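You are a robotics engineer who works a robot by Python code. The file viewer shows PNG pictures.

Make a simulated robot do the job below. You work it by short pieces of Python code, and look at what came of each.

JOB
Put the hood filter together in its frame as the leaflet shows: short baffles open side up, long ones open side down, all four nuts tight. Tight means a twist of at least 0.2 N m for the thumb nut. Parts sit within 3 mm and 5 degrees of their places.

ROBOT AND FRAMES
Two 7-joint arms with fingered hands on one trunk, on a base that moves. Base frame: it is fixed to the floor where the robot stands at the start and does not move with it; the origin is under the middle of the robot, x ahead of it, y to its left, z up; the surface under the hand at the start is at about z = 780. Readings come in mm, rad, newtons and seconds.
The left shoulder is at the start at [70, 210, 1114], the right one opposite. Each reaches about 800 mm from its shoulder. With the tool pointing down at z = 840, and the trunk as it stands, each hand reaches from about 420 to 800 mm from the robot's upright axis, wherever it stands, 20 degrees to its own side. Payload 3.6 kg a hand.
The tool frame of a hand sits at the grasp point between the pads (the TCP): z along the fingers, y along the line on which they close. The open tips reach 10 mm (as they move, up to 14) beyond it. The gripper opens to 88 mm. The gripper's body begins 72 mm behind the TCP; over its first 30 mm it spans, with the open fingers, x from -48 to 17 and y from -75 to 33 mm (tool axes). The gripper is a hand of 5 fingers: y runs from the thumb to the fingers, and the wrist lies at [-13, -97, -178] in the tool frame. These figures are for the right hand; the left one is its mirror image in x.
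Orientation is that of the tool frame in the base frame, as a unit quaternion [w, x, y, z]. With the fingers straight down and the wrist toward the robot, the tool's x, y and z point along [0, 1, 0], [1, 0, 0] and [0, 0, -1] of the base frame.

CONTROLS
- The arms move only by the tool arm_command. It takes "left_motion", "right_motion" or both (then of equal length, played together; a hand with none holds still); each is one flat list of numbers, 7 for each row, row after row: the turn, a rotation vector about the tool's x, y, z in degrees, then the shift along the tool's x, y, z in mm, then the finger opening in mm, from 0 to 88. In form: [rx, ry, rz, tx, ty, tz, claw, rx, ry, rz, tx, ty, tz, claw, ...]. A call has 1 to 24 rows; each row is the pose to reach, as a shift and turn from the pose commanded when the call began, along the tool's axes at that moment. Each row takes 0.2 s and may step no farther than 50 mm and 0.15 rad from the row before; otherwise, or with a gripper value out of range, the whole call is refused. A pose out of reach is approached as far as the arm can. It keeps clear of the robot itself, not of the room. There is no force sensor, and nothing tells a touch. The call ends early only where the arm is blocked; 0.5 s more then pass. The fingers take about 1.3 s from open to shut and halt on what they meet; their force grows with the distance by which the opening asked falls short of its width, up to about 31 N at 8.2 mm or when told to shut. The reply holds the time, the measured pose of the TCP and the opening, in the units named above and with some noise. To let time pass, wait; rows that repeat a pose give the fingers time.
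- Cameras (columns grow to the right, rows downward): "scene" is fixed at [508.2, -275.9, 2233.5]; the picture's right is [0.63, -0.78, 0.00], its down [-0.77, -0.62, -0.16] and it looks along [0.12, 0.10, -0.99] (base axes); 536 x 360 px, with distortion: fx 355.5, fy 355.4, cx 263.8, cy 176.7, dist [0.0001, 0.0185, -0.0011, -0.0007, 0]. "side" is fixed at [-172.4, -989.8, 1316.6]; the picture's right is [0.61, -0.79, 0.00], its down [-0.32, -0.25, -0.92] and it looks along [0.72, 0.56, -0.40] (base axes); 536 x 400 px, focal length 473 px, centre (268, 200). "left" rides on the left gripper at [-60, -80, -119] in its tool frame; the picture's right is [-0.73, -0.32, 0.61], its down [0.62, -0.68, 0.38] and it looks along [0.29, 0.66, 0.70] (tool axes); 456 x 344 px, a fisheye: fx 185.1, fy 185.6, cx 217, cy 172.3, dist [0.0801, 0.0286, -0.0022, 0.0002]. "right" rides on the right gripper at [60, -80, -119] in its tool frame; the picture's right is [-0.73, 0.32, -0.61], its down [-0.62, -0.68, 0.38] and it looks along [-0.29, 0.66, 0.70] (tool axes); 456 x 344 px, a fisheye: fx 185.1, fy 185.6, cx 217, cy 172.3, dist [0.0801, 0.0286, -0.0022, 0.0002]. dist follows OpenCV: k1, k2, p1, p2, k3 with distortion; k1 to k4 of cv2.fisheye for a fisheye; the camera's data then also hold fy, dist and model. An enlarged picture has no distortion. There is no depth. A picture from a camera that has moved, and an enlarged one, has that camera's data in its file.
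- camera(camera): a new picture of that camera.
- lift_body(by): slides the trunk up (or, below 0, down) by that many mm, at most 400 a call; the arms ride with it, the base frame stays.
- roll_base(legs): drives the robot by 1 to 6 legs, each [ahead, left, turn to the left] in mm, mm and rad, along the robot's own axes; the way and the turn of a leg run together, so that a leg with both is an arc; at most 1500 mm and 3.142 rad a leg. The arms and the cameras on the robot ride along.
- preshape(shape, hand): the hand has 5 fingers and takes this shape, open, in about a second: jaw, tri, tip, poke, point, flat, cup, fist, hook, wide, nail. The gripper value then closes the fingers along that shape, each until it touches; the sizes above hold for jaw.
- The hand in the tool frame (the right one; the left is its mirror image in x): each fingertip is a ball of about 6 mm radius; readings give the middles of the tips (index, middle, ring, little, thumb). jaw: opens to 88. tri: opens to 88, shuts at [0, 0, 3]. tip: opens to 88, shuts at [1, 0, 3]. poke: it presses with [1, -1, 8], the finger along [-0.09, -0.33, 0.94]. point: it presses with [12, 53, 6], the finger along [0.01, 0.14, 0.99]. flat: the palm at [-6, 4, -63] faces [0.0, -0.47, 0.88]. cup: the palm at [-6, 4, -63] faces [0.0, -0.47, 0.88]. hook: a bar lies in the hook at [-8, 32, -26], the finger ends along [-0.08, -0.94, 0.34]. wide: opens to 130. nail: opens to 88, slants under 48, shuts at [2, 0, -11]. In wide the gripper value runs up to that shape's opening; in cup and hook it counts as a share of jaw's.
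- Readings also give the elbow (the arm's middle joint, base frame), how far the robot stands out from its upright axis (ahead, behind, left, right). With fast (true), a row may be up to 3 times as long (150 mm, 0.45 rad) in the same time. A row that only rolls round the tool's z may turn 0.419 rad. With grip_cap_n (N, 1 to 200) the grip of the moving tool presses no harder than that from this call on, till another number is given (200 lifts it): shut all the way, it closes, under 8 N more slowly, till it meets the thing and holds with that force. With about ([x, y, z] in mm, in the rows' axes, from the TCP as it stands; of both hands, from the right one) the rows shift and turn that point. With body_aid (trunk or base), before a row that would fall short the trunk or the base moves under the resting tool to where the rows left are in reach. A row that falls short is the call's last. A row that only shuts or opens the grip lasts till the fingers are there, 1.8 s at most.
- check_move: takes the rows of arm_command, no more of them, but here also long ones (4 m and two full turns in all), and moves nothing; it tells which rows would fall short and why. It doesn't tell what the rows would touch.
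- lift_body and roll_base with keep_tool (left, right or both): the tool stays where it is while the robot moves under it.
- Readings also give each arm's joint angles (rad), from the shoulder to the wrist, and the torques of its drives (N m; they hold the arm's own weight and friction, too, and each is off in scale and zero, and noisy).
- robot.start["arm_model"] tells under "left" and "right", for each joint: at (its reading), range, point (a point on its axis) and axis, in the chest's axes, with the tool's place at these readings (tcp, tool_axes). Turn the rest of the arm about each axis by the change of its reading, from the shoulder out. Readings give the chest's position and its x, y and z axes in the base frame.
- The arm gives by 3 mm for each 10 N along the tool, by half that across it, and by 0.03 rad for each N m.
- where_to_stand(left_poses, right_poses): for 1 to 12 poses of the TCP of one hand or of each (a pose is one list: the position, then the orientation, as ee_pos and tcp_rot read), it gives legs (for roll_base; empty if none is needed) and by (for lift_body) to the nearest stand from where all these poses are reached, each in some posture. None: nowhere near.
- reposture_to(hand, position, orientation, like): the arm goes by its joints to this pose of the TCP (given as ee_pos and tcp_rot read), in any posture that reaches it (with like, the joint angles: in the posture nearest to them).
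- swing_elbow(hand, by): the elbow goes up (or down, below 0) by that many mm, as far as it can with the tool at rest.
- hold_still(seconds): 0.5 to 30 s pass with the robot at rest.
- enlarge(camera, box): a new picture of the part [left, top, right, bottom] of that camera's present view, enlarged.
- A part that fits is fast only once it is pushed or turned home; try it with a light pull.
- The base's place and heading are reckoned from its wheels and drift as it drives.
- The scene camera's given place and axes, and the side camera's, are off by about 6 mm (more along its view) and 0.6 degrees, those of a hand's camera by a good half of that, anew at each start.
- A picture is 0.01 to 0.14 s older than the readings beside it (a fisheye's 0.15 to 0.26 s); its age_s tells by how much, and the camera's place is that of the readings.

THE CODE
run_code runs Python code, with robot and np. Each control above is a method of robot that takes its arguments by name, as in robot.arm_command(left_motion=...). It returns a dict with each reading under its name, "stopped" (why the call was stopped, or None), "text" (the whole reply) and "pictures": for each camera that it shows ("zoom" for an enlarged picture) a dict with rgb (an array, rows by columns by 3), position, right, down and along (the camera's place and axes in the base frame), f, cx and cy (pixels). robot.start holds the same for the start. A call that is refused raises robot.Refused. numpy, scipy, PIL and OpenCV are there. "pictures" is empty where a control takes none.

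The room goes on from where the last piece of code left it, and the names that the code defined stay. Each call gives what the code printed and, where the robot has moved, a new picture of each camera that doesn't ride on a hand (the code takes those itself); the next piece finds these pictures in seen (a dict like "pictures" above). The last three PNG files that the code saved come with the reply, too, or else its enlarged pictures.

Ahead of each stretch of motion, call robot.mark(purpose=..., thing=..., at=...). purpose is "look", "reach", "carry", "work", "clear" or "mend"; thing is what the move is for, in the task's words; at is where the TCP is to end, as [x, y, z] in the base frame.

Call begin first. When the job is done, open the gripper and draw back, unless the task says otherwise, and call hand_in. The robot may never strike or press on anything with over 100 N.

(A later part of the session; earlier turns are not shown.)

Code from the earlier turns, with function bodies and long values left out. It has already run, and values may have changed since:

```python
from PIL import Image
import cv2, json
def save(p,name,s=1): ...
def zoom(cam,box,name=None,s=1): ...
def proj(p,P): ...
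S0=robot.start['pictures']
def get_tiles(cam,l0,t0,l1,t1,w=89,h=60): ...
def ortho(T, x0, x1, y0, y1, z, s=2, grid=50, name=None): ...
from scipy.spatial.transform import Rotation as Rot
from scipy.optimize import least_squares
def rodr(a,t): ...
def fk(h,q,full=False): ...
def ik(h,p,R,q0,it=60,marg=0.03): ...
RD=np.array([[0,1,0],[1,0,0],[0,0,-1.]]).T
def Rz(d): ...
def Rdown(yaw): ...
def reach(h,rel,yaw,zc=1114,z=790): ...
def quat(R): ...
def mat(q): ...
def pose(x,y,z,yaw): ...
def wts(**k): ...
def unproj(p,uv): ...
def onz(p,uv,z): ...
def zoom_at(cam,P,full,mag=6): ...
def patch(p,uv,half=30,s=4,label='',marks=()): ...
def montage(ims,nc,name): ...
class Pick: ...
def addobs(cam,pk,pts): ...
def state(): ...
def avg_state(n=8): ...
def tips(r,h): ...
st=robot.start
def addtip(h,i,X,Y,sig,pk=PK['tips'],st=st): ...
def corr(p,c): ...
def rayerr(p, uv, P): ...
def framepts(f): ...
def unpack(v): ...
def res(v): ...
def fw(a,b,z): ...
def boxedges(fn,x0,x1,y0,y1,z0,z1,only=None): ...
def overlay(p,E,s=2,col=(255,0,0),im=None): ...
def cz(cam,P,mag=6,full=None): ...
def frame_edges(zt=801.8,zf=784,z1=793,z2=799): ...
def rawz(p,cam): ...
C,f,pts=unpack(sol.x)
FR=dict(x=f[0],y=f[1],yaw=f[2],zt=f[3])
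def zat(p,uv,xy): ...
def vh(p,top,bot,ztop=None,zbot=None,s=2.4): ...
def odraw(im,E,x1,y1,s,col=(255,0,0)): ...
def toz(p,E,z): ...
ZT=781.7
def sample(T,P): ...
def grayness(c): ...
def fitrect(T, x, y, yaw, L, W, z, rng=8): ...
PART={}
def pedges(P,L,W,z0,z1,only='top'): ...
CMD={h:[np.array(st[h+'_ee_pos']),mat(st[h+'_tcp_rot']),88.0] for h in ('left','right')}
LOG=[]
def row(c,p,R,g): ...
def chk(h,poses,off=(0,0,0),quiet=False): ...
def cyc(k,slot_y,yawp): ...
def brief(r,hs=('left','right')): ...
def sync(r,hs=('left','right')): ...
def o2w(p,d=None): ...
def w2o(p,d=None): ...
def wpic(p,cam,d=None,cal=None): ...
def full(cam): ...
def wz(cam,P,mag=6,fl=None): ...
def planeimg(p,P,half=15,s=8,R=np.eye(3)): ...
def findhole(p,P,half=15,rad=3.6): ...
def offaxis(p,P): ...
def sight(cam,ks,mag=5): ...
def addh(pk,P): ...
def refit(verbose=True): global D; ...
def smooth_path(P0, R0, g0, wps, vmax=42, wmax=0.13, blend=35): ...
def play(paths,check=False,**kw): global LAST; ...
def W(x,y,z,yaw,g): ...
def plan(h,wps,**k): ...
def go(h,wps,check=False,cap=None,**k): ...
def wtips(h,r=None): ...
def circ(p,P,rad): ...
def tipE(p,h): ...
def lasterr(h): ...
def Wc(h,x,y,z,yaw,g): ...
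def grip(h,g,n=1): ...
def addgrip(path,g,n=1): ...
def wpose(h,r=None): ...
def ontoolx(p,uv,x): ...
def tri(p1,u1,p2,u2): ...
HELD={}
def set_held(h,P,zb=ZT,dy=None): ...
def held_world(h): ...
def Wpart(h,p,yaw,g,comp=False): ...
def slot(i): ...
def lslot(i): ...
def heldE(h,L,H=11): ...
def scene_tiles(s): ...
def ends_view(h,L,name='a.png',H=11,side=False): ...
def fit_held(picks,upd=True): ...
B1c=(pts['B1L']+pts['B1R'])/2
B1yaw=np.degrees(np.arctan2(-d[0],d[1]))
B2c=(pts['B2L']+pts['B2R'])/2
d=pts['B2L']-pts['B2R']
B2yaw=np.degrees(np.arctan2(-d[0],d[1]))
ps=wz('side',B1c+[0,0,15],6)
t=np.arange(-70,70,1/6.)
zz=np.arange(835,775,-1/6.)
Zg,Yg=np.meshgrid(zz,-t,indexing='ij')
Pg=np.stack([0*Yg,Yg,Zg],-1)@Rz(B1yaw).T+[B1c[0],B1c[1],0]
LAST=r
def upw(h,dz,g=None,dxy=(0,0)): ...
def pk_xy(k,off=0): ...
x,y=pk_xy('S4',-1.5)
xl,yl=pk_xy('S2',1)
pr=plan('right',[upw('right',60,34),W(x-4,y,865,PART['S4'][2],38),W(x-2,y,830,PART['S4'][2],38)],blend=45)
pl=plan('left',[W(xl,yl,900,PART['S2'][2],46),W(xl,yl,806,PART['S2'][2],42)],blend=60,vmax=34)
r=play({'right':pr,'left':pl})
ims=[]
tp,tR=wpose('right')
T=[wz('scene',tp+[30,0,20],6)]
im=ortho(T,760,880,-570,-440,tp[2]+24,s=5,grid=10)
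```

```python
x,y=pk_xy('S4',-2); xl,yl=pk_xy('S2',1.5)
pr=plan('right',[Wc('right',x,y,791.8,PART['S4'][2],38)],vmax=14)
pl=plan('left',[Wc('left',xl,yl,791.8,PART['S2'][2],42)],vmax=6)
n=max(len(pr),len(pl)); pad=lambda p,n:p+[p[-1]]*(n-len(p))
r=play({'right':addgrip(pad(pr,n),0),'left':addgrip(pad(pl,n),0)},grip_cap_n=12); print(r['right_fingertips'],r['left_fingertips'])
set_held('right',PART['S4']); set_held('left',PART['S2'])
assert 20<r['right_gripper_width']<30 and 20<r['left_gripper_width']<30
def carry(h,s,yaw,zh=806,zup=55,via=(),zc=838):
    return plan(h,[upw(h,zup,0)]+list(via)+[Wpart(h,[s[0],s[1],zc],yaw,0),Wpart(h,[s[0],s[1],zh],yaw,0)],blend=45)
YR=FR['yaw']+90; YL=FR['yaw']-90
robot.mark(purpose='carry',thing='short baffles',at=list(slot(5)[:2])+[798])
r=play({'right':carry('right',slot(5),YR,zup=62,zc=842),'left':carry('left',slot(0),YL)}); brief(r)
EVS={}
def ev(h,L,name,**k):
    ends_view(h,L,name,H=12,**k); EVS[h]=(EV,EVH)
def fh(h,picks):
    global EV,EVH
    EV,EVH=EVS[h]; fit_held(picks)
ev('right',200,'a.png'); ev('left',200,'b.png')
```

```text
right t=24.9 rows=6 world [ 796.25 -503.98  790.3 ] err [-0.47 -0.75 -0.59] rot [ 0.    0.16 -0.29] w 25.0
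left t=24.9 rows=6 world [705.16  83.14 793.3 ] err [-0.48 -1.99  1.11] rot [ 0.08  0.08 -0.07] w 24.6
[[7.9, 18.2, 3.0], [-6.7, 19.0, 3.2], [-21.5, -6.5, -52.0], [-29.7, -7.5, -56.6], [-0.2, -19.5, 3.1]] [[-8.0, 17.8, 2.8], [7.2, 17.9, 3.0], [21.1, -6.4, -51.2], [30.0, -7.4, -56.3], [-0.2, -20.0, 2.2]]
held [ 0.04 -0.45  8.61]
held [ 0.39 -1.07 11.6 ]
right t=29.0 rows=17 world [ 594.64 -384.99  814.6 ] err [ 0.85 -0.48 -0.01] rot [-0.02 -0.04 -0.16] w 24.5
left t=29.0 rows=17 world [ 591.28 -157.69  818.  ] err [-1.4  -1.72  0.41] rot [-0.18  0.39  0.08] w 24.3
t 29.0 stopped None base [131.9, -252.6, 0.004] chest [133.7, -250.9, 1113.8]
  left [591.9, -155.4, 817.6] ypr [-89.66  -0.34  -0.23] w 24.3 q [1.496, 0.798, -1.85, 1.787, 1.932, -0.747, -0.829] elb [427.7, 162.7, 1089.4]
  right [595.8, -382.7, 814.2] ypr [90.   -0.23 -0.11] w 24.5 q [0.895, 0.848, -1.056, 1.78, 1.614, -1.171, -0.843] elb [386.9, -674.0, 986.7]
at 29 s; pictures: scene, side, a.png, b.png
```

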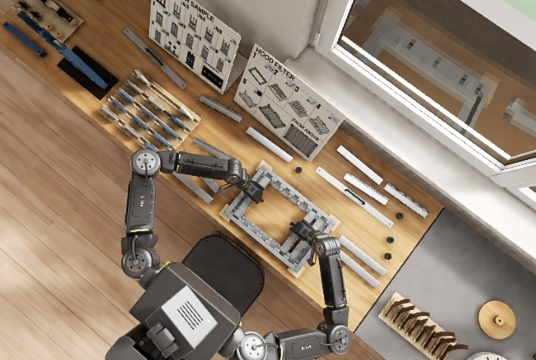

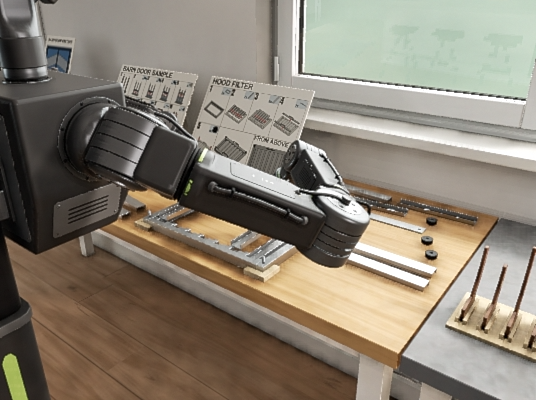

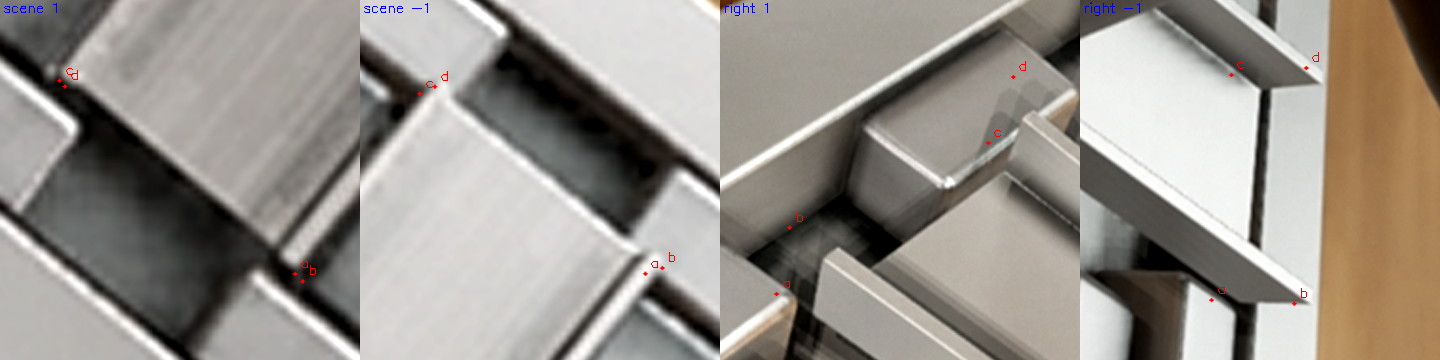

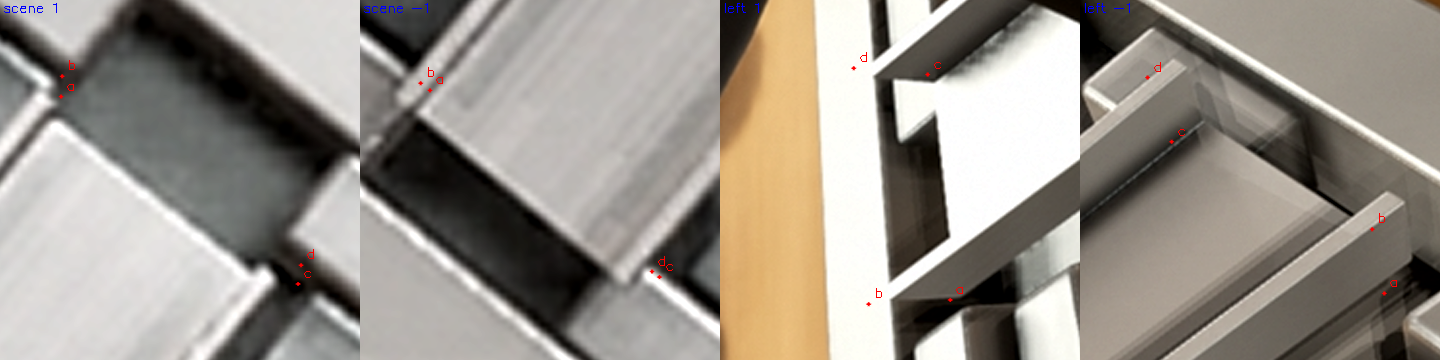

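```python
fh('right',[(291,267,'b'),(47,74,'d'),(432,85,'d'),(660,262,'b'),(824,259,'b'),(813,316,'a'),(1033,112,'d'),(1005,172,(13.5,100,1.5)),(1310,303,'b'),(1237,302,'a'),(1324,82,'d'),(1259,91,(13.5,-100,1.5))]); print(slot(5))
fh('left',[(40,88,'b'),(275,272,'d'),(400,95,'b'),(630,283,'d'),(873,76,'d'),(888,296,'b'),(937,83,(13.5,100,1.5)),(1172,58,'d'),(1403,201,'b'),(1411,262,'a'),(1203,121,(13.5,-100,1.5))]); print(slot(0))
print(HELD['right'][0],HELD['left'][0])
```

```text
shift [ 2.01  1.26 -1.72] pitch,roll,yaw change [-1.94 -0.01 -0.53] res [1.52 2.08 1.95 1.31 0.64 0.66 0.49 0.36 0.42 0.78 1.48 0.4 ]
now: centre [ 596.63 -384.15  804.28] yaw,roll,pitch [89.47 -0.   -1.97]
[ 593.76 -384.92    0.  ]
shift [-2.51  1.16  0.45] pitch,roll,yaw change [-0.82  1.17  0.09] res [0.23 0.62 0.22 0.07 1.04 0.91 0.32 0.48 0.18 0.88 0.25]
now: centre [ 589.1  -155.51  806.85] yaw,roll,pitch [-89.68   0.99  -1.21]
[ 593.11 -154.92    0.  ]
[-1.97  0.8  10.33] [-2.13 -2.25 11.15]
at 29 s; pictures: none, as the robot has not moved
```

```python
FE=frame_edges(804,784.8,794,801.5)
ims=[]
for h,s in (('left',slot(0)),('right',slot(5))):
    ph=wz(h,[s[0]-75,s[1],800],2.6); ims.append(overlay(ph,FE,1.5,col=(0,160,255)))
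    tp,tR=wpose(h); raw=robot.camera(camera=h)['pictures'][h]; R=mat(LAST[h+'_tcp_rot'])
    print(h,R.T@(raw['position']-LAST[h+'_ee_pos']),R.T@raw['along'],R.T@raw['right'])
    R=mat(st[h+'_tcp_rot']); raw=S0[h]; print(h,R.T@(raw['position']-st[h+'_ee_pos']),R.T@raw['along']*100,R.T@raw['right']*100)
montage(ims,2,'a.png')
```

```text
left [ -59.8   -78.85 -118.83] [0.29 0.66 0.7 ] [-0.73 -0.32  0.61]
left [ -60.05  -79.48 -119.58] [28.88 65.98 69.37] [-72.52 -32.23  60.84]
right [  58.87  -78.53 -117.03] [-0.29  0.66  0.7 ] [-0.73  0.32 -0.61]
right [  60.25  -78.85 -116.5 ] [-29.05  65.71  69.56] [-72.44  32.4  -60.86]
at 29 s; pictures: a.png
```

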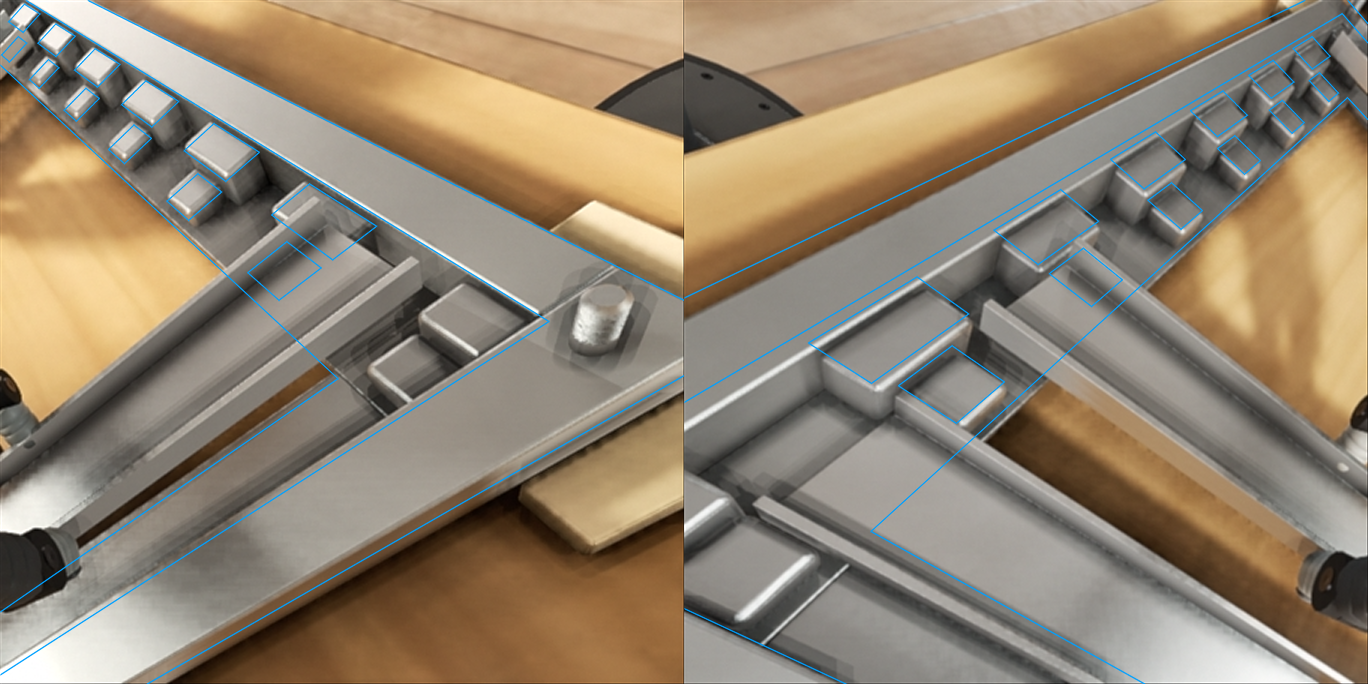

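```python
def fit_held(picks,upd=True):
    h,L,H=EVH; c0,R0=held_world(h); ob=[]
    for X,Y,n in picks:
        p,u0,v0,sc,cor=EV[int(X//360)]; k=cor['abcd'.index(n)] if isinstance(n,str) else np.array(n,float)
        ob.append((p,np.array([u0+(X%360)/sc,v0+Y/sc]),k))
    def ps(v): return c0+v[:3],Rot.from_rotvec(v[3:6]).as_matrix()@R0
    def er(v):
        c,R=ps(v); return [rayerr(corr(p,v[6:]) if p['cam']==h else p,uv,c+R@k) for p,uv,k in ob]
    def rs(v): return np.concatenate([e/.35 for e in er(v)]+[v[:3]/np.array([5,5,1.2]),R0.T@v[3:6]/np.array([.06,.08,.05]),v[6:9]/.004,v[9:]/1.3])
    s=least_squares(rs,np.zeros(12),loss='soft_l1'); c,R=ps(s.x)
    print(h,'shift',s.x[:3],'p,r,y',np.degrees(R0.T@s.x[3:6]),'res',np.round([np.linalg.norm(e) for e in er(s.x)],1),'cam',s.x[9:])
    print('  now: centre',c,'yaw,roll,pitch',Rot.from_matrix(R).as_euler('ZYX',degrees=True))
    if upd: tp,tR=wpose(h); HELD[h]=[tR.T@(c-tp),tR.T@R]
HELD['right'][0][2]=9.5
fh('right',[(291,267,'b'),(47,74,'d'),(432,85,'d'),(660,262,'b'),(824,259,'b'),(813,316,'a'),(1033,112,'d'),(1005,172,(13.5,100,1.5)),(1310,303,'b'),(1237,302,'a'),(1324,82,'d'),(1259,91,(13.5,-100,1.5))])
fh('left',[(40,88,'b'),(275,272,'d'),(400,95,'b'),(630,283,'d'),(873,76,'d'),(888,296,'b'),(937,83,(13.5,100,1.5)),(1172,58,'d'),(1403,201,'b'),(1411,262,'a'),(1203,121,(13.5,-100,1.5))])
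def lower(h,s,yaw,z0=805,z1=787.3):
    a=Wpart(h,[s[0],s[1],z0],yaw,0,True); b=Wpart(h,[s[0],s[1],z1],yaw,0,True)
    return [a]+smooth_path(*a,[b],vmax=7)
r=play({'right':lower('right',slot(5),YR),'left':lower('left',slot(0),YL)})
def seat_view(ys,name,z=796,s=3,w=45):
    ims=[ortho(scene_tiles([593,y]),465,722,y-w,y+w,z,s=s,grid=0) for y in ys]; Image.fromarray(np.hstack(ims)).save(name)
seat_view([slot(0)[1],slot(5)[1]],'c.png')
ev('right',200,'a.png'); ev('left',200,'b.png')
```

```text
right shift [-1.62 -0.28 -0.4 ] p,r,y [0.34 0.35 0.23] res [0.4 0.5 0.4 0.2 0.2 0.5 0.3 0.1 0.6 0.7 1.3 0.2] cam [-1.13 -1.02 -1.07]
  now: centre [ 595.01 -384.43  804.71] yaw,roll,pitch [89.69  0.35 -1.64]
left shift [ 0.22  0.08 -0.08] p,r,y [ 0.39 -0.04  0.08] res [0.4 0.3 0.1 0.2 1.3 0.7 0.2 0.3 0.  0.8 0.1] cam [-0.47  0.59 -0.25]
  now: centre [ 589.32 -155.44  806.77] yaw,roll,pitch [-89.61   0.96  -0.81]
right t=31.2 rows=6 world [ 590.74 -384.38  797.4 ] err [-2.1   0.67  0.19] rot [-0.14  0.04 -0.16] w 24.1
left t=31.2 rows=6 world [ 596.19 -156.    798.  ] err [-0.12 -0.72 -0.19] rot [ 0.08 -0.06 -0.13] w 23.9
at 31 s; pictures: scene, side, c.png, a.png, b.png
```

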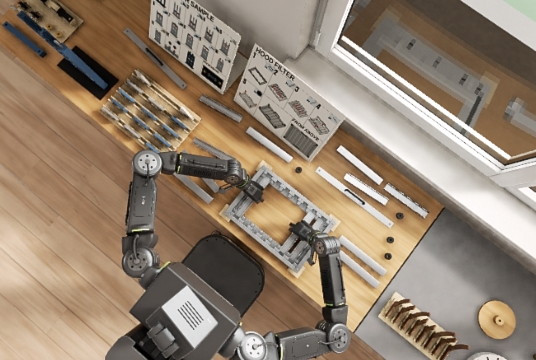

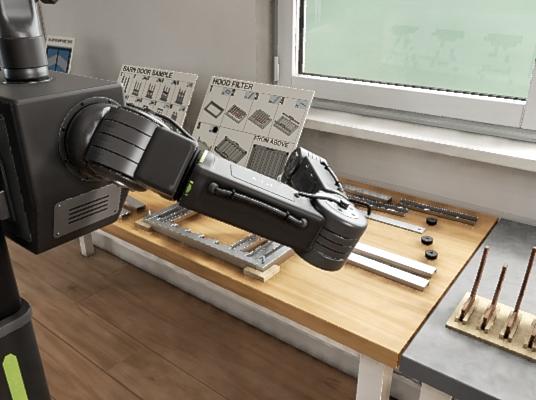

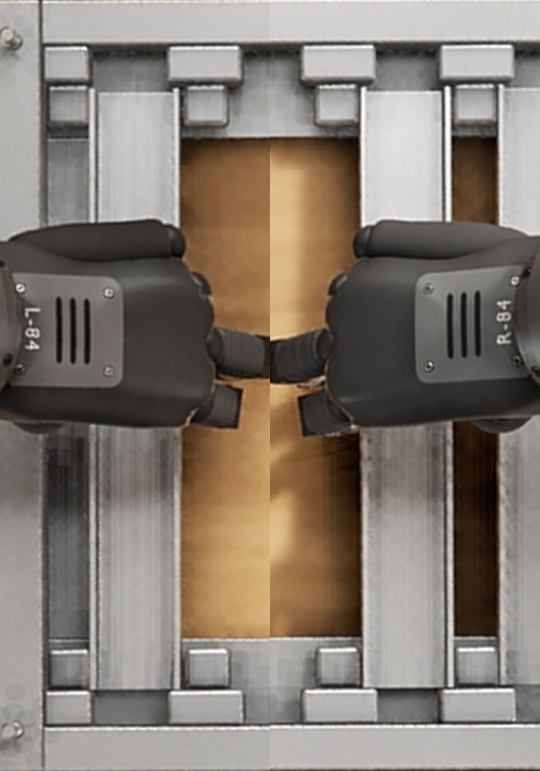

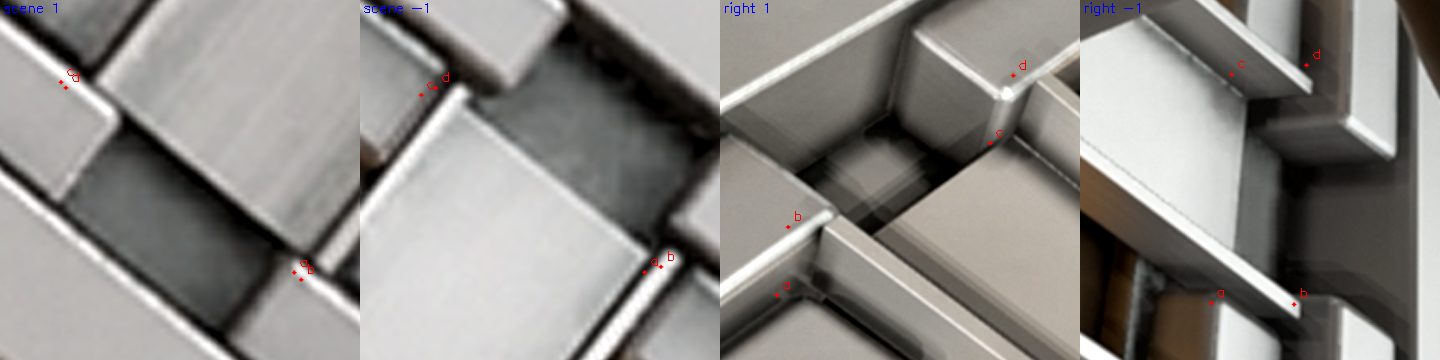

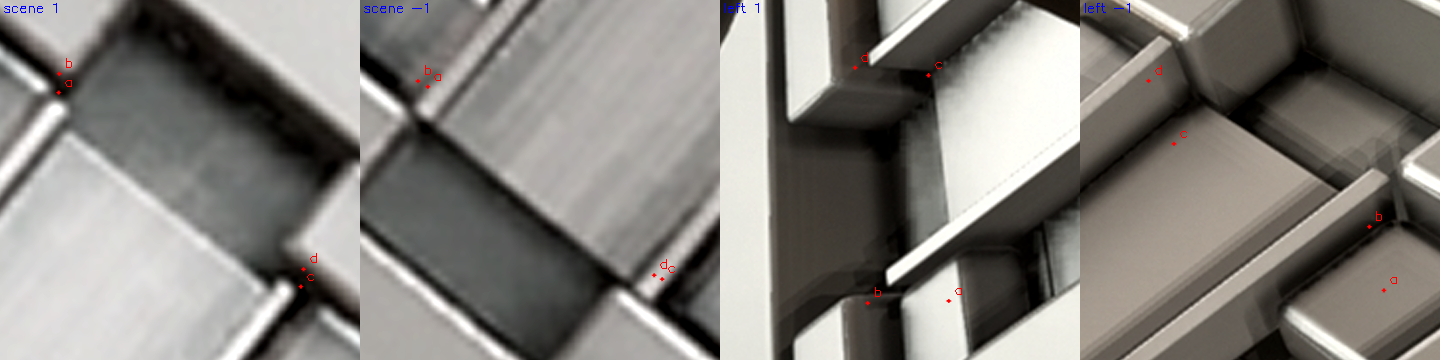

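```python
def meanerr(h,n=8):
    L=[l for l in LOG if l[0]==h and l[1]>=TSYNC][-n:]
    if not L: return np.zeros(3),np.zeros(3)
    return np.mean([l[2] for l in L],0),np.mean([l[3] for l in L],0)
TSYNC=0
def Wm(h,x,y,z,yaw,g):
    e,er=meanerr(h); p,R,g=W(x,y,z,yaw,g); return (p-e,Rot.from_rotvec(-np.radians(er)).as_matrix()@R,g)
def to_pick(h,k,off=1.0,g=42,zup=58,zc=850,z=791.5,via=()):
    x,y=pk_xy(k,off); a=PART[k][2]
    p=plan(h,[upw(h,zup)]+list(via)+[Wm(h,x,y,zc,a,g),Wm(h,x,y,z+9,a,g)],blend=45)
    return p+[Wm(h,x,y,z+3.5,a,g),Wm(h,x,y,z,a,g)]
robot.mark(purpose='clear',thing='short baffles',at=list(slot(5)[:2])+[850])
r=play({'right':grip('right',34),'left':grip('left',34)})
robot.mark(purpose='reach',thing='short baffle',at=list(PART['S3'][:2])+[792])
pl=to_pick('left','S3'); pr=plan('right',[upw('right',70),W(765,-416,885,5,42)],blend=60,vmax=30)
r=play({'left':pl,'right':pr}); brief(r)
P=PART['S3']; ph=wz('left',[P[0],P[1],800],2.2); Image.fromarray(overlay(ph,pedges(P,200,30,ZT,ZT+12,None)+tipE(ph,'left'),1.5)).save('a.png')
def frame_view(name,z=796,s=2.2):
    fs=full('scene'); T=[wz('scene',[593+dx,-293+dy,800],6,fs) for dx in(-85,0,85) for dy in(-140,-47,47,140)]
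    return ortho(T,455,732,-492,-94,z,s=s,grid=0,name=name)
frame_view('b.png');
```

```text
right t=33.5 rows=1 world [ 590.94 -385.59  797.9 ] err [-1.9  -0.53  0.69] rot [-0.14  0.04 -0.05] w 34.6
left t=33.5 rows=1 world [ 594.18 -158.59  799.3 ] err [-2.12 -3.32  1.11] rot [ 0.09  0.06 -0.25] w 34.0
left t=38.6 rows=20 world [639.19  95.   790.8 ] err [-0.82 -0.34 -0.29] rot [ 0.01 -0.02 -0.01] w 41.6
right t=38.6 rows=20 world [ 765.16 -417.1   886.3 ] err [ 0.16 -1.1   1.3 ] rot [-0.01  0.16  0.05] w 41.4
t 38.6 stopped None base [131.9, -252.6, 0.004] chest [133.1, -249.3, 1116.4]
  left [639.2, 97.4, 790.4] ypr [10.8  -0.16 -0.02] w 41.6 q [1.471, 1.246, -1.936, 1.92, 0.679, -0.841, 1.297] elb [318.1, 240.6, 1094.6]
  right [766.4, -414.4, 885.9] ypr [5.19 0.16 0.01] w 41.4 q [1.173, 0.649, -1.141, 1.541, 0.82, -1.246, 0.747] elb [448.1, -623.9, 1028.9]
at 39 s; pictures: scene, side, a.png, b.png
```

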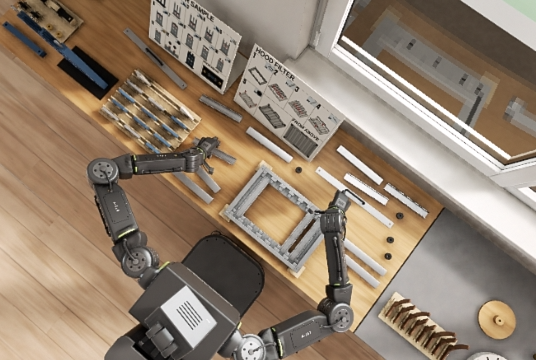

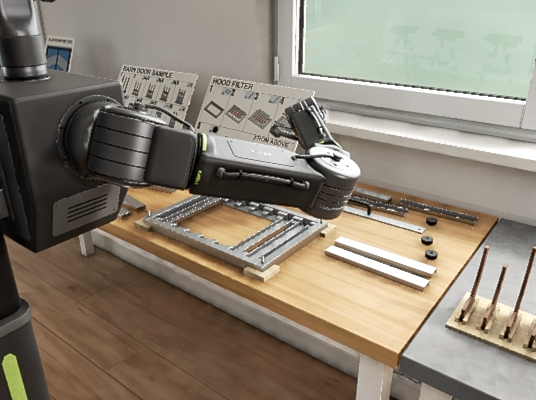

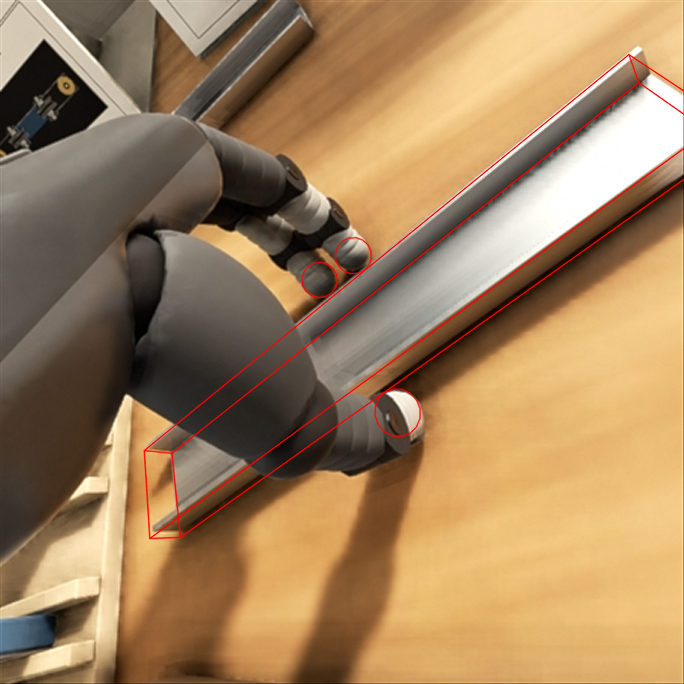

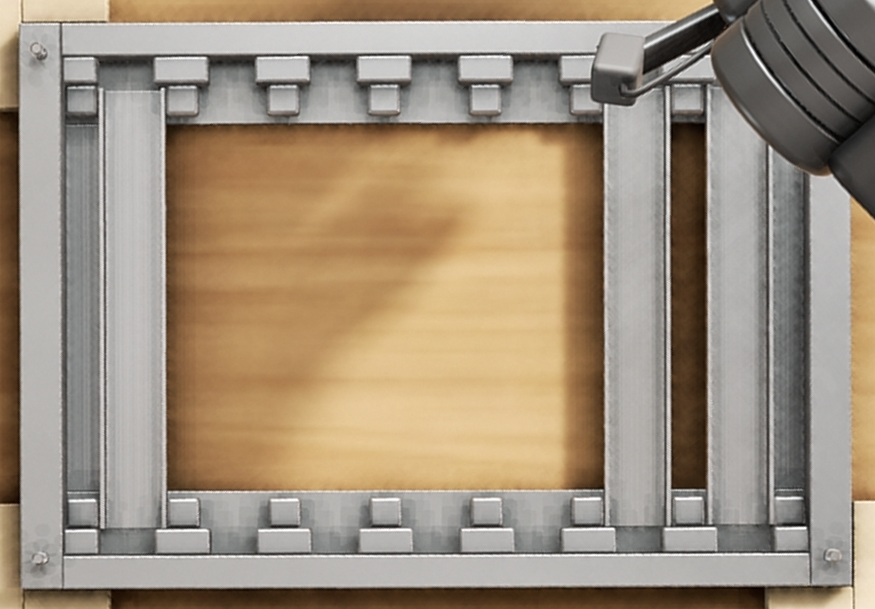

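```python
def close_on(hs,cap=12):
    r=play({h:grip(h,0) for h in hs},grip_cap_n=cap)
    for h in hs: print(r[h+'_fingertips']); assert 20<r[h+'_gripper_width']<30
def held_prior(h,x=0,z=10.3):
    ft=np.array(LAST[h+'_fingertips']); HELD[h]=[np.array([x,(ft[4,1]+ft[:2,1].mean())/2,z]),RD.T.copy()]
close_on(['left']); held_prior('left',-2.2,9.8)
robot.mark(purpose='carry',thing='short baffle',at=list(slot(1)[:2])+[798])
r=play({'left':carry('left',slot(1),YL)}); ev('left',200,'b.png')
```

```text
left t=40.2 rows=1 world [639.39  94.9  790.7 ] err [-0.62 -0.44 -0.39] rot [ 0.01 -0.02 -0.01] w 24.8
[[-7.2, 18.1, 2.8], [8.0, 17.5, 2.8], [20.5, -6.3, -50.5], [29.8, -6.7, -56.3], [-0.4, -19.6, 2.2]]
left t=44.6 rows=18 world [ 595.48 -201.9   817.1 ] err [ 0.04 -0.08  1.3 ] rot [-0.    0.23  0.16] w 24.3
at 45 s; pictures: scene, side, b.png
```

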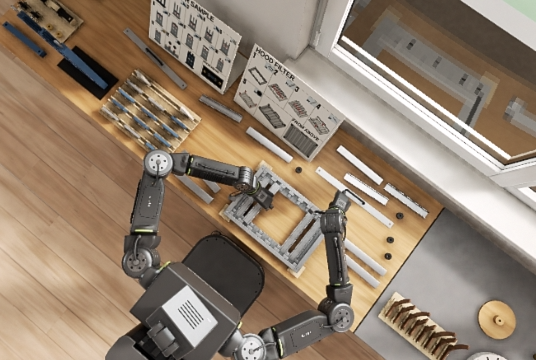

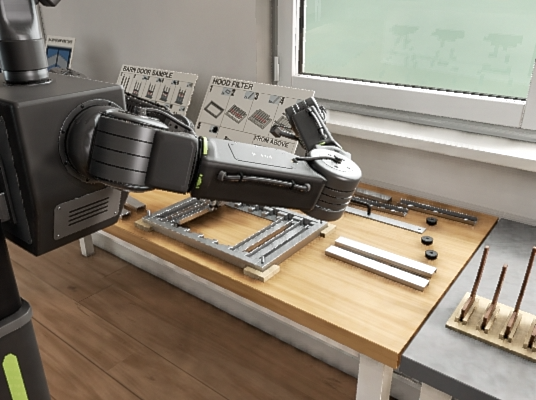

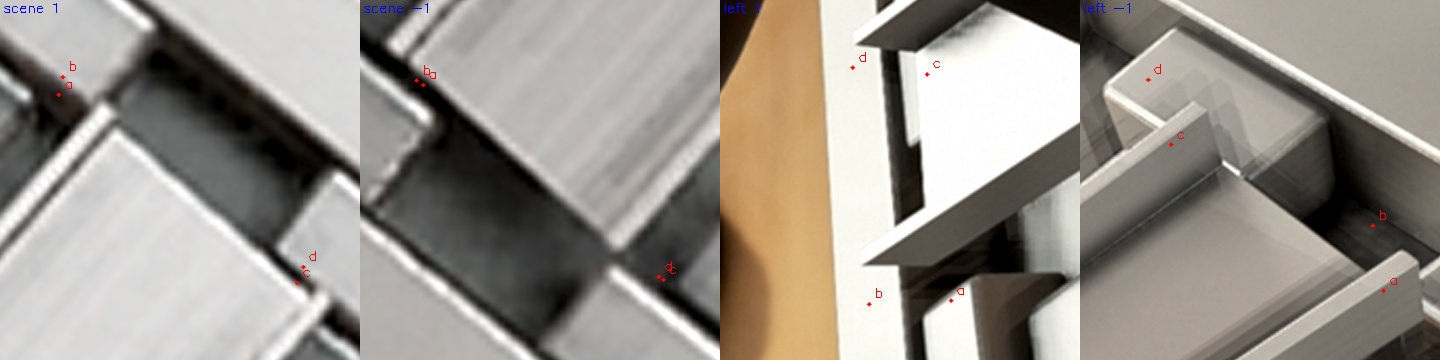

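```python
fh('left',[(98,101,'b'),(333,297,'d'),(387,46,'b'),(622,251,'d'),(853,42,'d'),(860,264,'b'),(940,265,'a'),(918,51,(13.5,100,1.5)),(1194,101,'d'),(1417,259,'b'),(1423,320,'a'),(1222,163,(13.5,-100,1.5))]); print(slot(1))
r=play({'left':lower('left',slot(1),YL,z0=806)})
def in_view(h,s,name,z=796):
    a=ortho(scene_tiles(s),465,722,s[1]-45,s[1]+45,z,s=2.6,grid=0); fl=full(h); n=a.shape[0]//2
    b=[cv2.resize(wz(h,[s[0]+dx,s[1],795],4.5,fl)['rgb'],(n,n),interpolation=cv2.INTER_CUBIC) for dx in(100,-100)]
    Image.fromarray(np.hstack([a[:2*n],np.vstack(b)])).save(name)
in_view('left',slot(1),'a.png')
```

```text
left shift [ 0.16  0.24 -0.25] p,r,y [ 0.76  0.92 -2.44] res [0.4 0.1 0.  0.2 1.3 0.3 0.2 0.  0.3 0.1 0.4 0.2] cam [-0.65  0.42  0.37]
  now: centre [ 593.39 -200.77  807.07] yaw,roll,pitch [-92.12   0.92   0.52]
[ 593.24 -200.92    0.  ]
left t=46.2 rows=6 world [ 594.58 -202.59  799.7 ] err [-0.84 -0.87  3.67] rot [-0.22 -0.08 -0.06] w 24.3
at 46 s; pictures: scene, side, a.png
```

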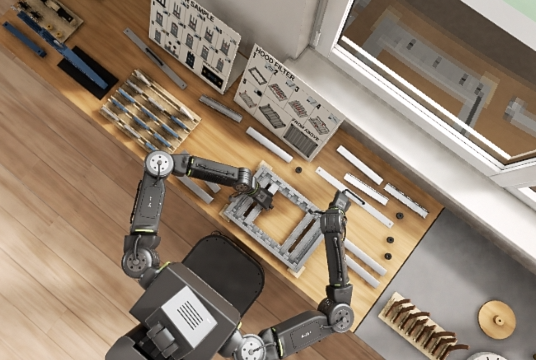

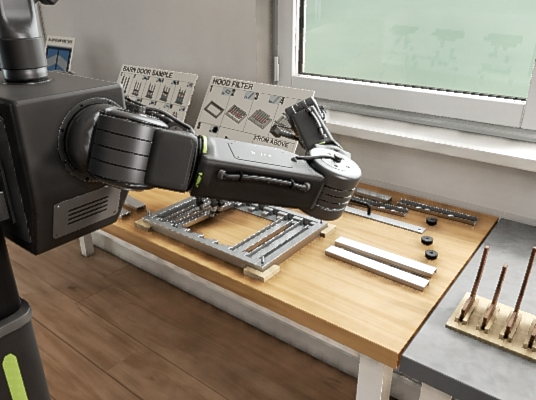

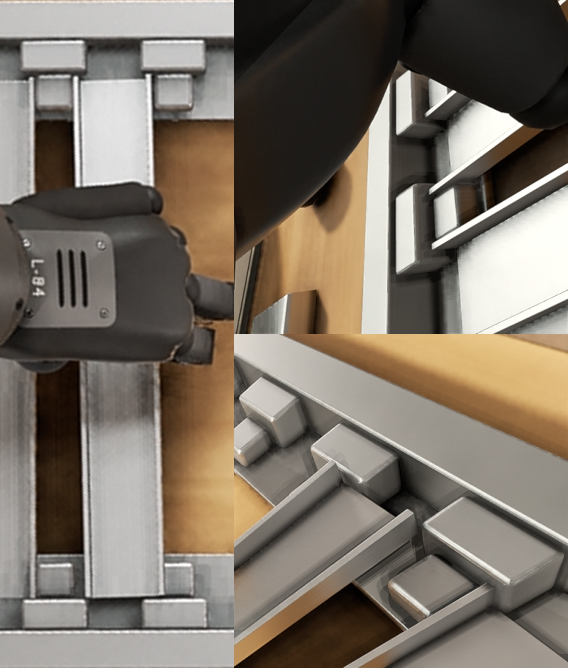

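```python
print(LAST['left_fingertips']); brief(LAST,['left']); ev('left',200,'b.png')
```

```text
[[-8.1, 16.9, 2.7], [7.5, 18.0, 2.7], [20.8, -4.5, -55.0], [30.8, -4.9, -59.7], [-0.5, -19.7, 2.3]]
t 46.2 stopped None base [131.9, -252.6, 0.004] chest [133.4, -251.3, 1113.1]
  left [595.3, -200.3, 799.3] ypr [-87.47  -1.14  -0.48] w 24.3 q [1.478, 0.67, -1.883, 1.74, 1.873, -0.649, -0.698] elb [456.9, 130.4, 1083.8]
at 46 s; pictures: b.png
```

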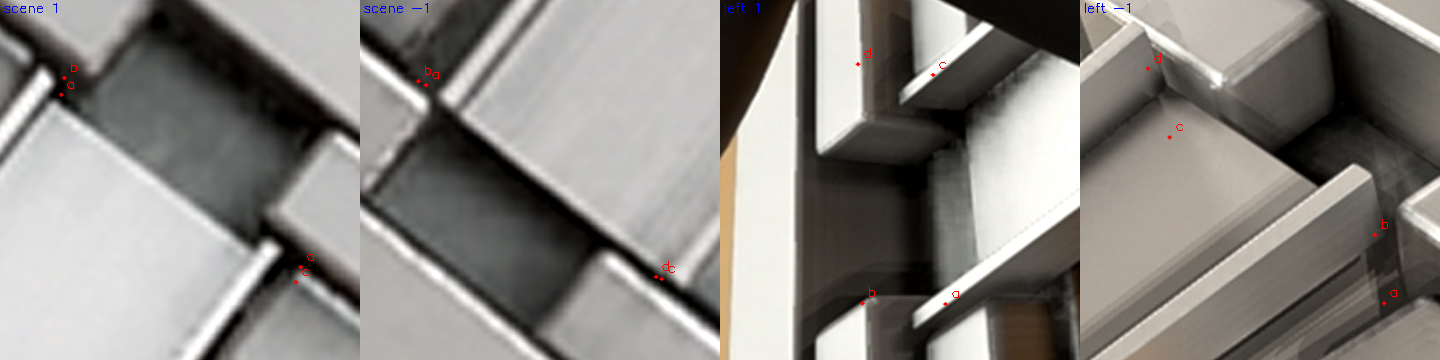

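```python
H0=[HELD['left'][0].copy(),HELD['left'][1].copy()]
fh('left',[(38,68,'b'),(281,250,'d'),(437,97,'b'),(681,287,'d'),(898,98,'d'),(912,323,'b'),(968,111,(13.5,100,1.5)),(1133,22,'d'),(1369,176,'b'),(1379,243,'a'),(1164,90,(13.5,-100,1.5))]); print(slot(1))
print(H0[0],HELD['left'][0],np.degrees(Rot.from_matrix(RD@HELD['left'][1]).as_rotvec()))
```

```text
left shift [-0.31  0.11  0.21] p,r,y [-2.97  0.4   1.63] res [0.  0.2 0.  0.1 0.7 0.8 0.2 0.4 0.1 0.5 0. ] cam [-1.39  0.27  0.65]
  now: centre [ 592.11 -201.63  789.86] yaw,roll,pitch [-88.44   0.21  -2.66]
[ 593.24 -200.92    0.  ]
[-2.04 -1.14 10.04] [-2.34 -1.26  9.84] [-2.19  1.37 -0.79]
at 46 s; pictures: none, as the robot has not moved
```

```python
def nudge(h,dp=(0,0,0),rv=(0,0,0),about=None,base=None):
    p,R,g=base or CMD[h]; c=p if about is None else w2o(about); Q=Rot.from_rotvec(np.radians(rv)).as_matrix()
    return (c+Q@(p-c)+np.array(dp,float),Q@R,g)
robot.mark(purpose='mend',thing='short baffle',at=list(slot(1)[:2])+[798])
c,R=held_world('left'); s=slot(1)
a=nudge('left',[0,0,3.5]); b=nudge('left',[s[0]-c[0],s[1]-c[1],4],[0,0,-1.4],c)
r=play({'left':[a]+smooth_path(*a,[b],vmax=2.5)}); ev('left',200,'b.png')
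```

```text
left t=47.4 rows=3 world [ 596.18 -201.6   801.2 ] err [-0.37 -0.49  1.17] rot [-0.12  0.14  0.08] w 24.4
at 47 s; pictures: scene, side, b.png
```

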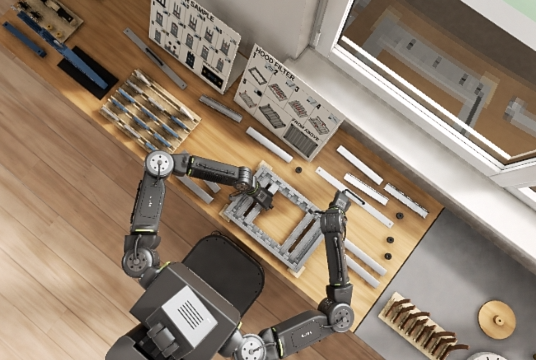

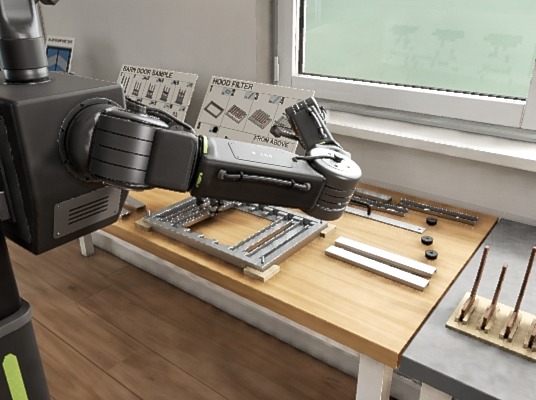

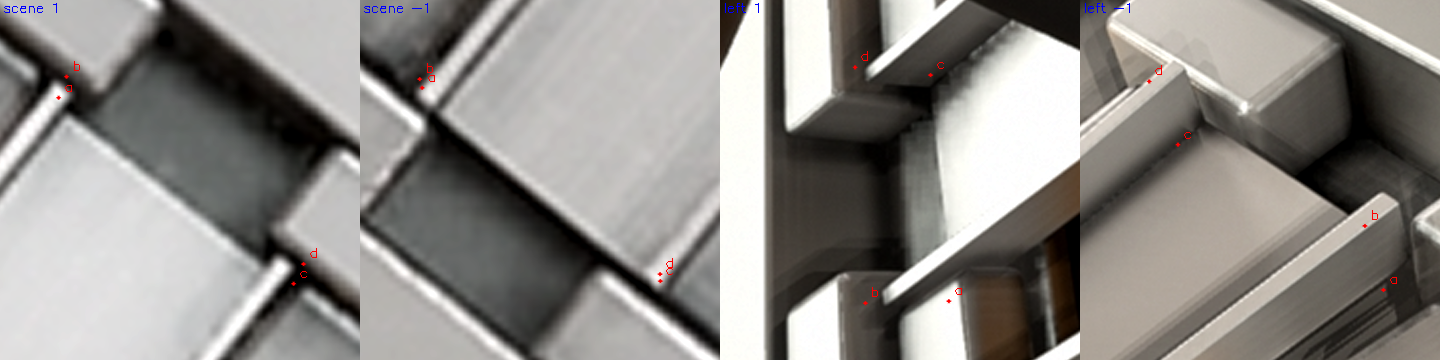

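```python
fh('left',[(52,80,'b'),(295,265,'d'),(417,91,'b'),(663,284,'d'),(865,74,'d'),(881,298,'b'),(935,86,(13.5,100,1.5)),(1172,60,'d'),(1397,203,'b'),(1405,270,'a'),(1200,127,(13.5,-100,1.5))]); print(slot(1))
```

```text
left shift [-0.89 -0.1   0.15] p,r,y [-0.08 -0.39  0.43] res [0.2 0.3 0.2 0.2 0.6 0.9 0.1 0.4 0.3 0.3 0.2] cam [-1.31  0.44  1.01]
  now: centre [ 592.8  -200.66  791.53] yaw,roll,pitch [-89.25  -0.05  -2.96]
[ 593.24 -200.92    0.  ]
at 47 s; pictures: none, as the robot has not moved
```

```python
c,R=held_world('left')
a=nudge('left',[s[0]-c[0],s[1]-c[1],0],[0,0,-0.6],c); b=Wpart('left',[s[0],s[1],787],YL,0,True)
r=play({'left':[a]+smooth_path(*a,[b],vmax=5)}); in_view('left',slot(1),'a.png')
```

```text
left t=48.6 rows=4 world [ 597.08 -201.5   796.4 ] err [ 0.61 -0.08  0.74] rot [-0.05  0.23  0.  ] w 24.4
at 49 s; pictures: scene, side, a.png
```

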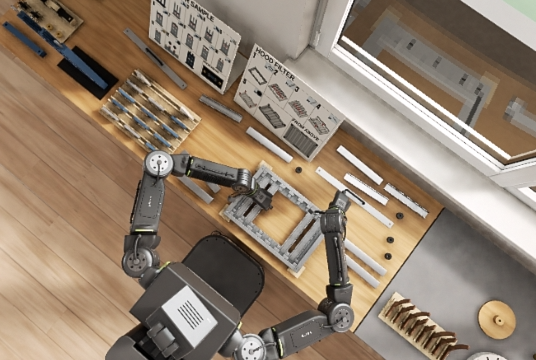

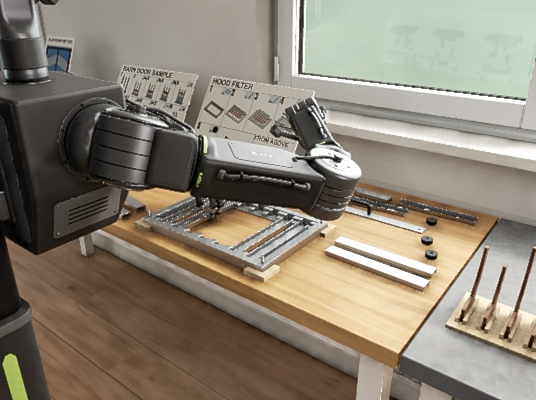

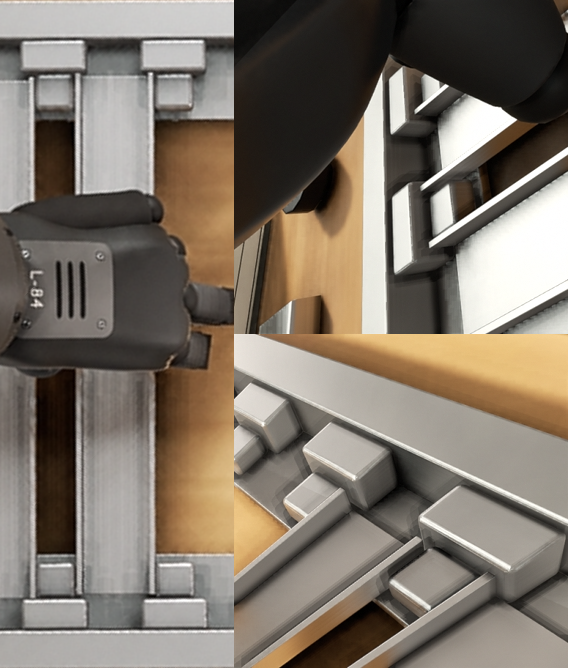

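```python
robot.mark(purpose='clear',thing='short baffle',at=list(slot(1)[:2])+[850])
r=play({'left':grip('left',34)})
robot.mark(purpose='reach',thing='short baffle',at=list(PART['S1'][:2])+[792])
r=play({'left':to_pick('left','S1',off=0.5,g=40)}); brief(r,['left'])
P=PART['S1']; ph=wz('left',[P[0],P[1],800],2.2); Image.fromarray(overlay(ph,pedges(P,200,30,ZT,ZT+12,None)+tipE(ph,'left'),1.2)).save('a.png')
```

```text
left t=49.8 rows=1 world [ 597.08 -201.7   796.6 ] err [ 0.61 -0.28  0.94] rot [-0.05  0.12  0.12] w 32.6
left t=54.4 rows=20 world [798.43 193.72 789.7 ] err [-1.08  1.8  -0.76] rot [-0.35 -0.1   0.02] w 38.5
t 54.4 stopped None base [131.9, -252.6, 0.004] chest [134.1, -250.3, 1114.7]
  left [798.2, 196.5, 789.3] ypr [ 8.92 -0.14 -0.34] w 38.5 q [1.473, 0.808, -1.993, 0.857, 1.676, -0.52, 0.283] elb [429.7, 164.4, 1078.7]
at 54 s; pictures: scene, side, a.png
```

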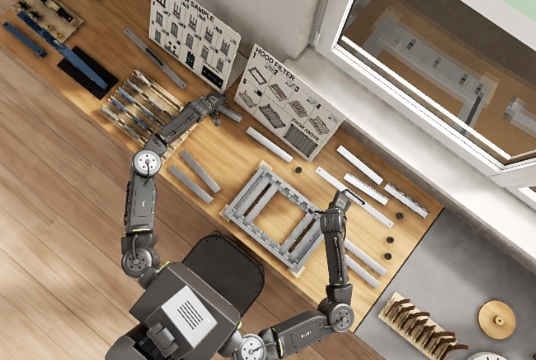

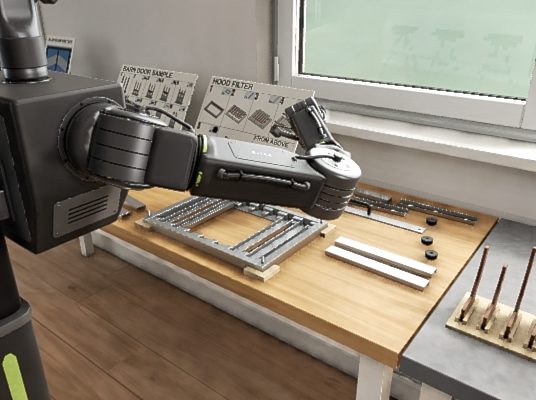

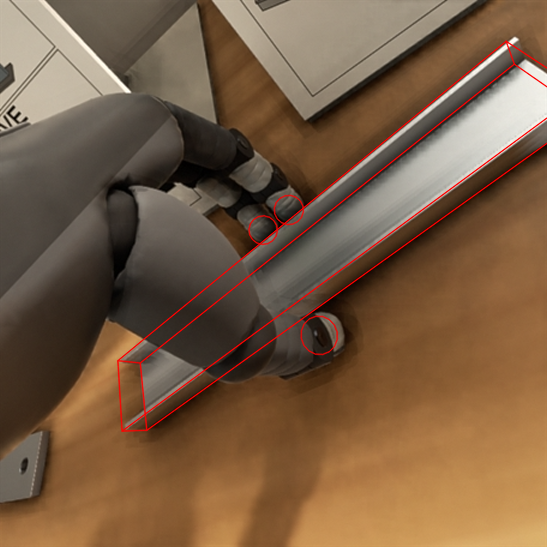

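```python
close_on(['left'],16); held_prior('left',-3.5,9.0)
robot.mark(purpose='carry',thing='short baffle',at=list(slot(2)[:2])+[798])
r=play({'left':carry('left',slot(2),YL,zh=804.5)}); print(r['left_fingertips']); ev('left',200,'b.png')
```

```text
left t=55.5 rows=1 world [798.43 193.92 789.6 ] err [-1.08  2.   -0.86] rot [-0.44 -0.03  0.02] w 24.9
[[-6.9, 17.7, 3.5], [7.1, 17.2, 3.1], [21.4, -6.4, -47.7], [30.3, -7.1, -53.3], [-0.2, -20.2, 2.9]]
left t=59.6 rows=17 world [ 595.86 -250.8   814.2 ] err [-1.01 -2.51  0.7 ] rot [0.11 0.11 0.27] w 22.6
[[-7.8, 17.1, 2.7], [8.5, 17.9, 3.8], [20.8, -3.8, -54.0], [31.1, -5.8, -59.0], [-1.0, -20.5, 2.0]]
at 60 s; pictures: scene, side, b.png
```

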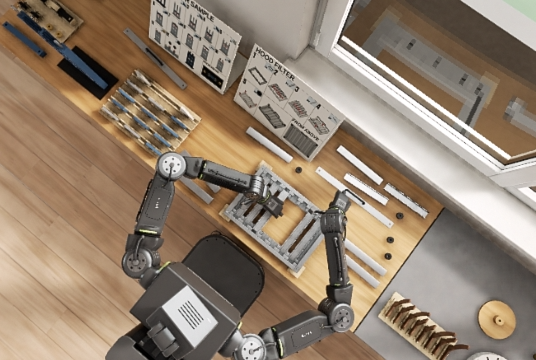

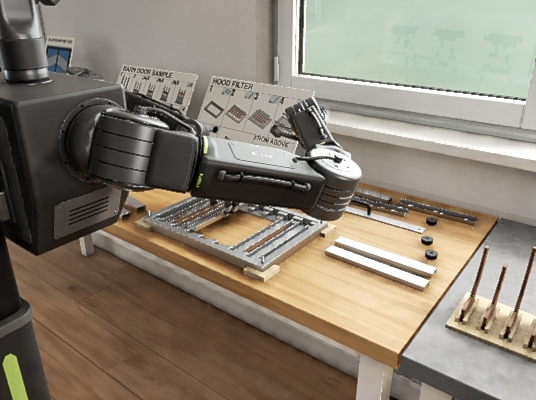

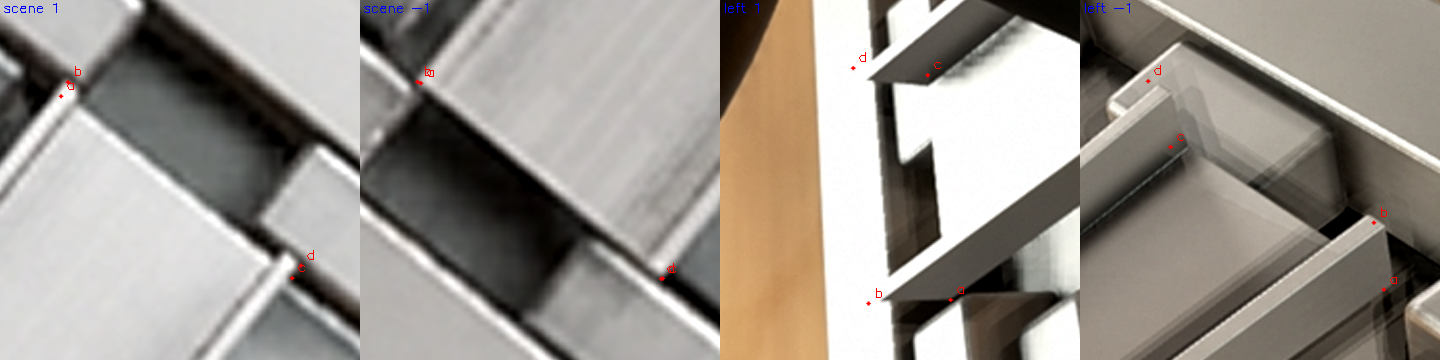

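```python
fh('left',[(63,78,'b'),(300,262,'d'),(412,76,'b'),(658,272,'d'),(867,77,'d'),(880,299,'b'),(957,300,'a'),(930,85,(13.5,100,1.5)),(1157,85,'d'),(1384,226,'b'),(1390,287,'a'),(1186,147,(13.5,-100,1.5))]); print(slot(2))
def lower(h,s,yaw,z0=805,z1=787.0):
    a=Wpart(h,[s[0],s[1],z0],yaw,0,True); b=Wpart(h,[s[0],s[1],z1],yaw,0,True)
    return smooth_path(*CMD[h],[a],vmax=4)+smooth_path(*a,[b],vmax=7)
r=play({'left':lower('left',slot(2),YL,z0=804.5)}); in_view('left',slot(2),'a.png')
```

```text
left shift [ 0.14  0.69 -0.34] p,r,y [-0.19  0.73 -0.05] res [0.2 0.2 0.1 0.1 1.2 0.4 0.4 0.1 0.2 0.3 0.5 0.1] cam [-0.6   0.24 -0.35]
  now: centre [ 592.47 -248.75  804.87] yaw,roll,pitch [-89.62   0.85  -0.3 ]
[ 593.37 -246.92    0.  ]
left t=61.4 rows=7 world [ 597.07 -246.8   795.1 ] err [-0.64 -0.46 -0.57] rot [-0.07  0.19 -0.08] w 22.6
at 61 s; pictures: scene, side, a.png
```

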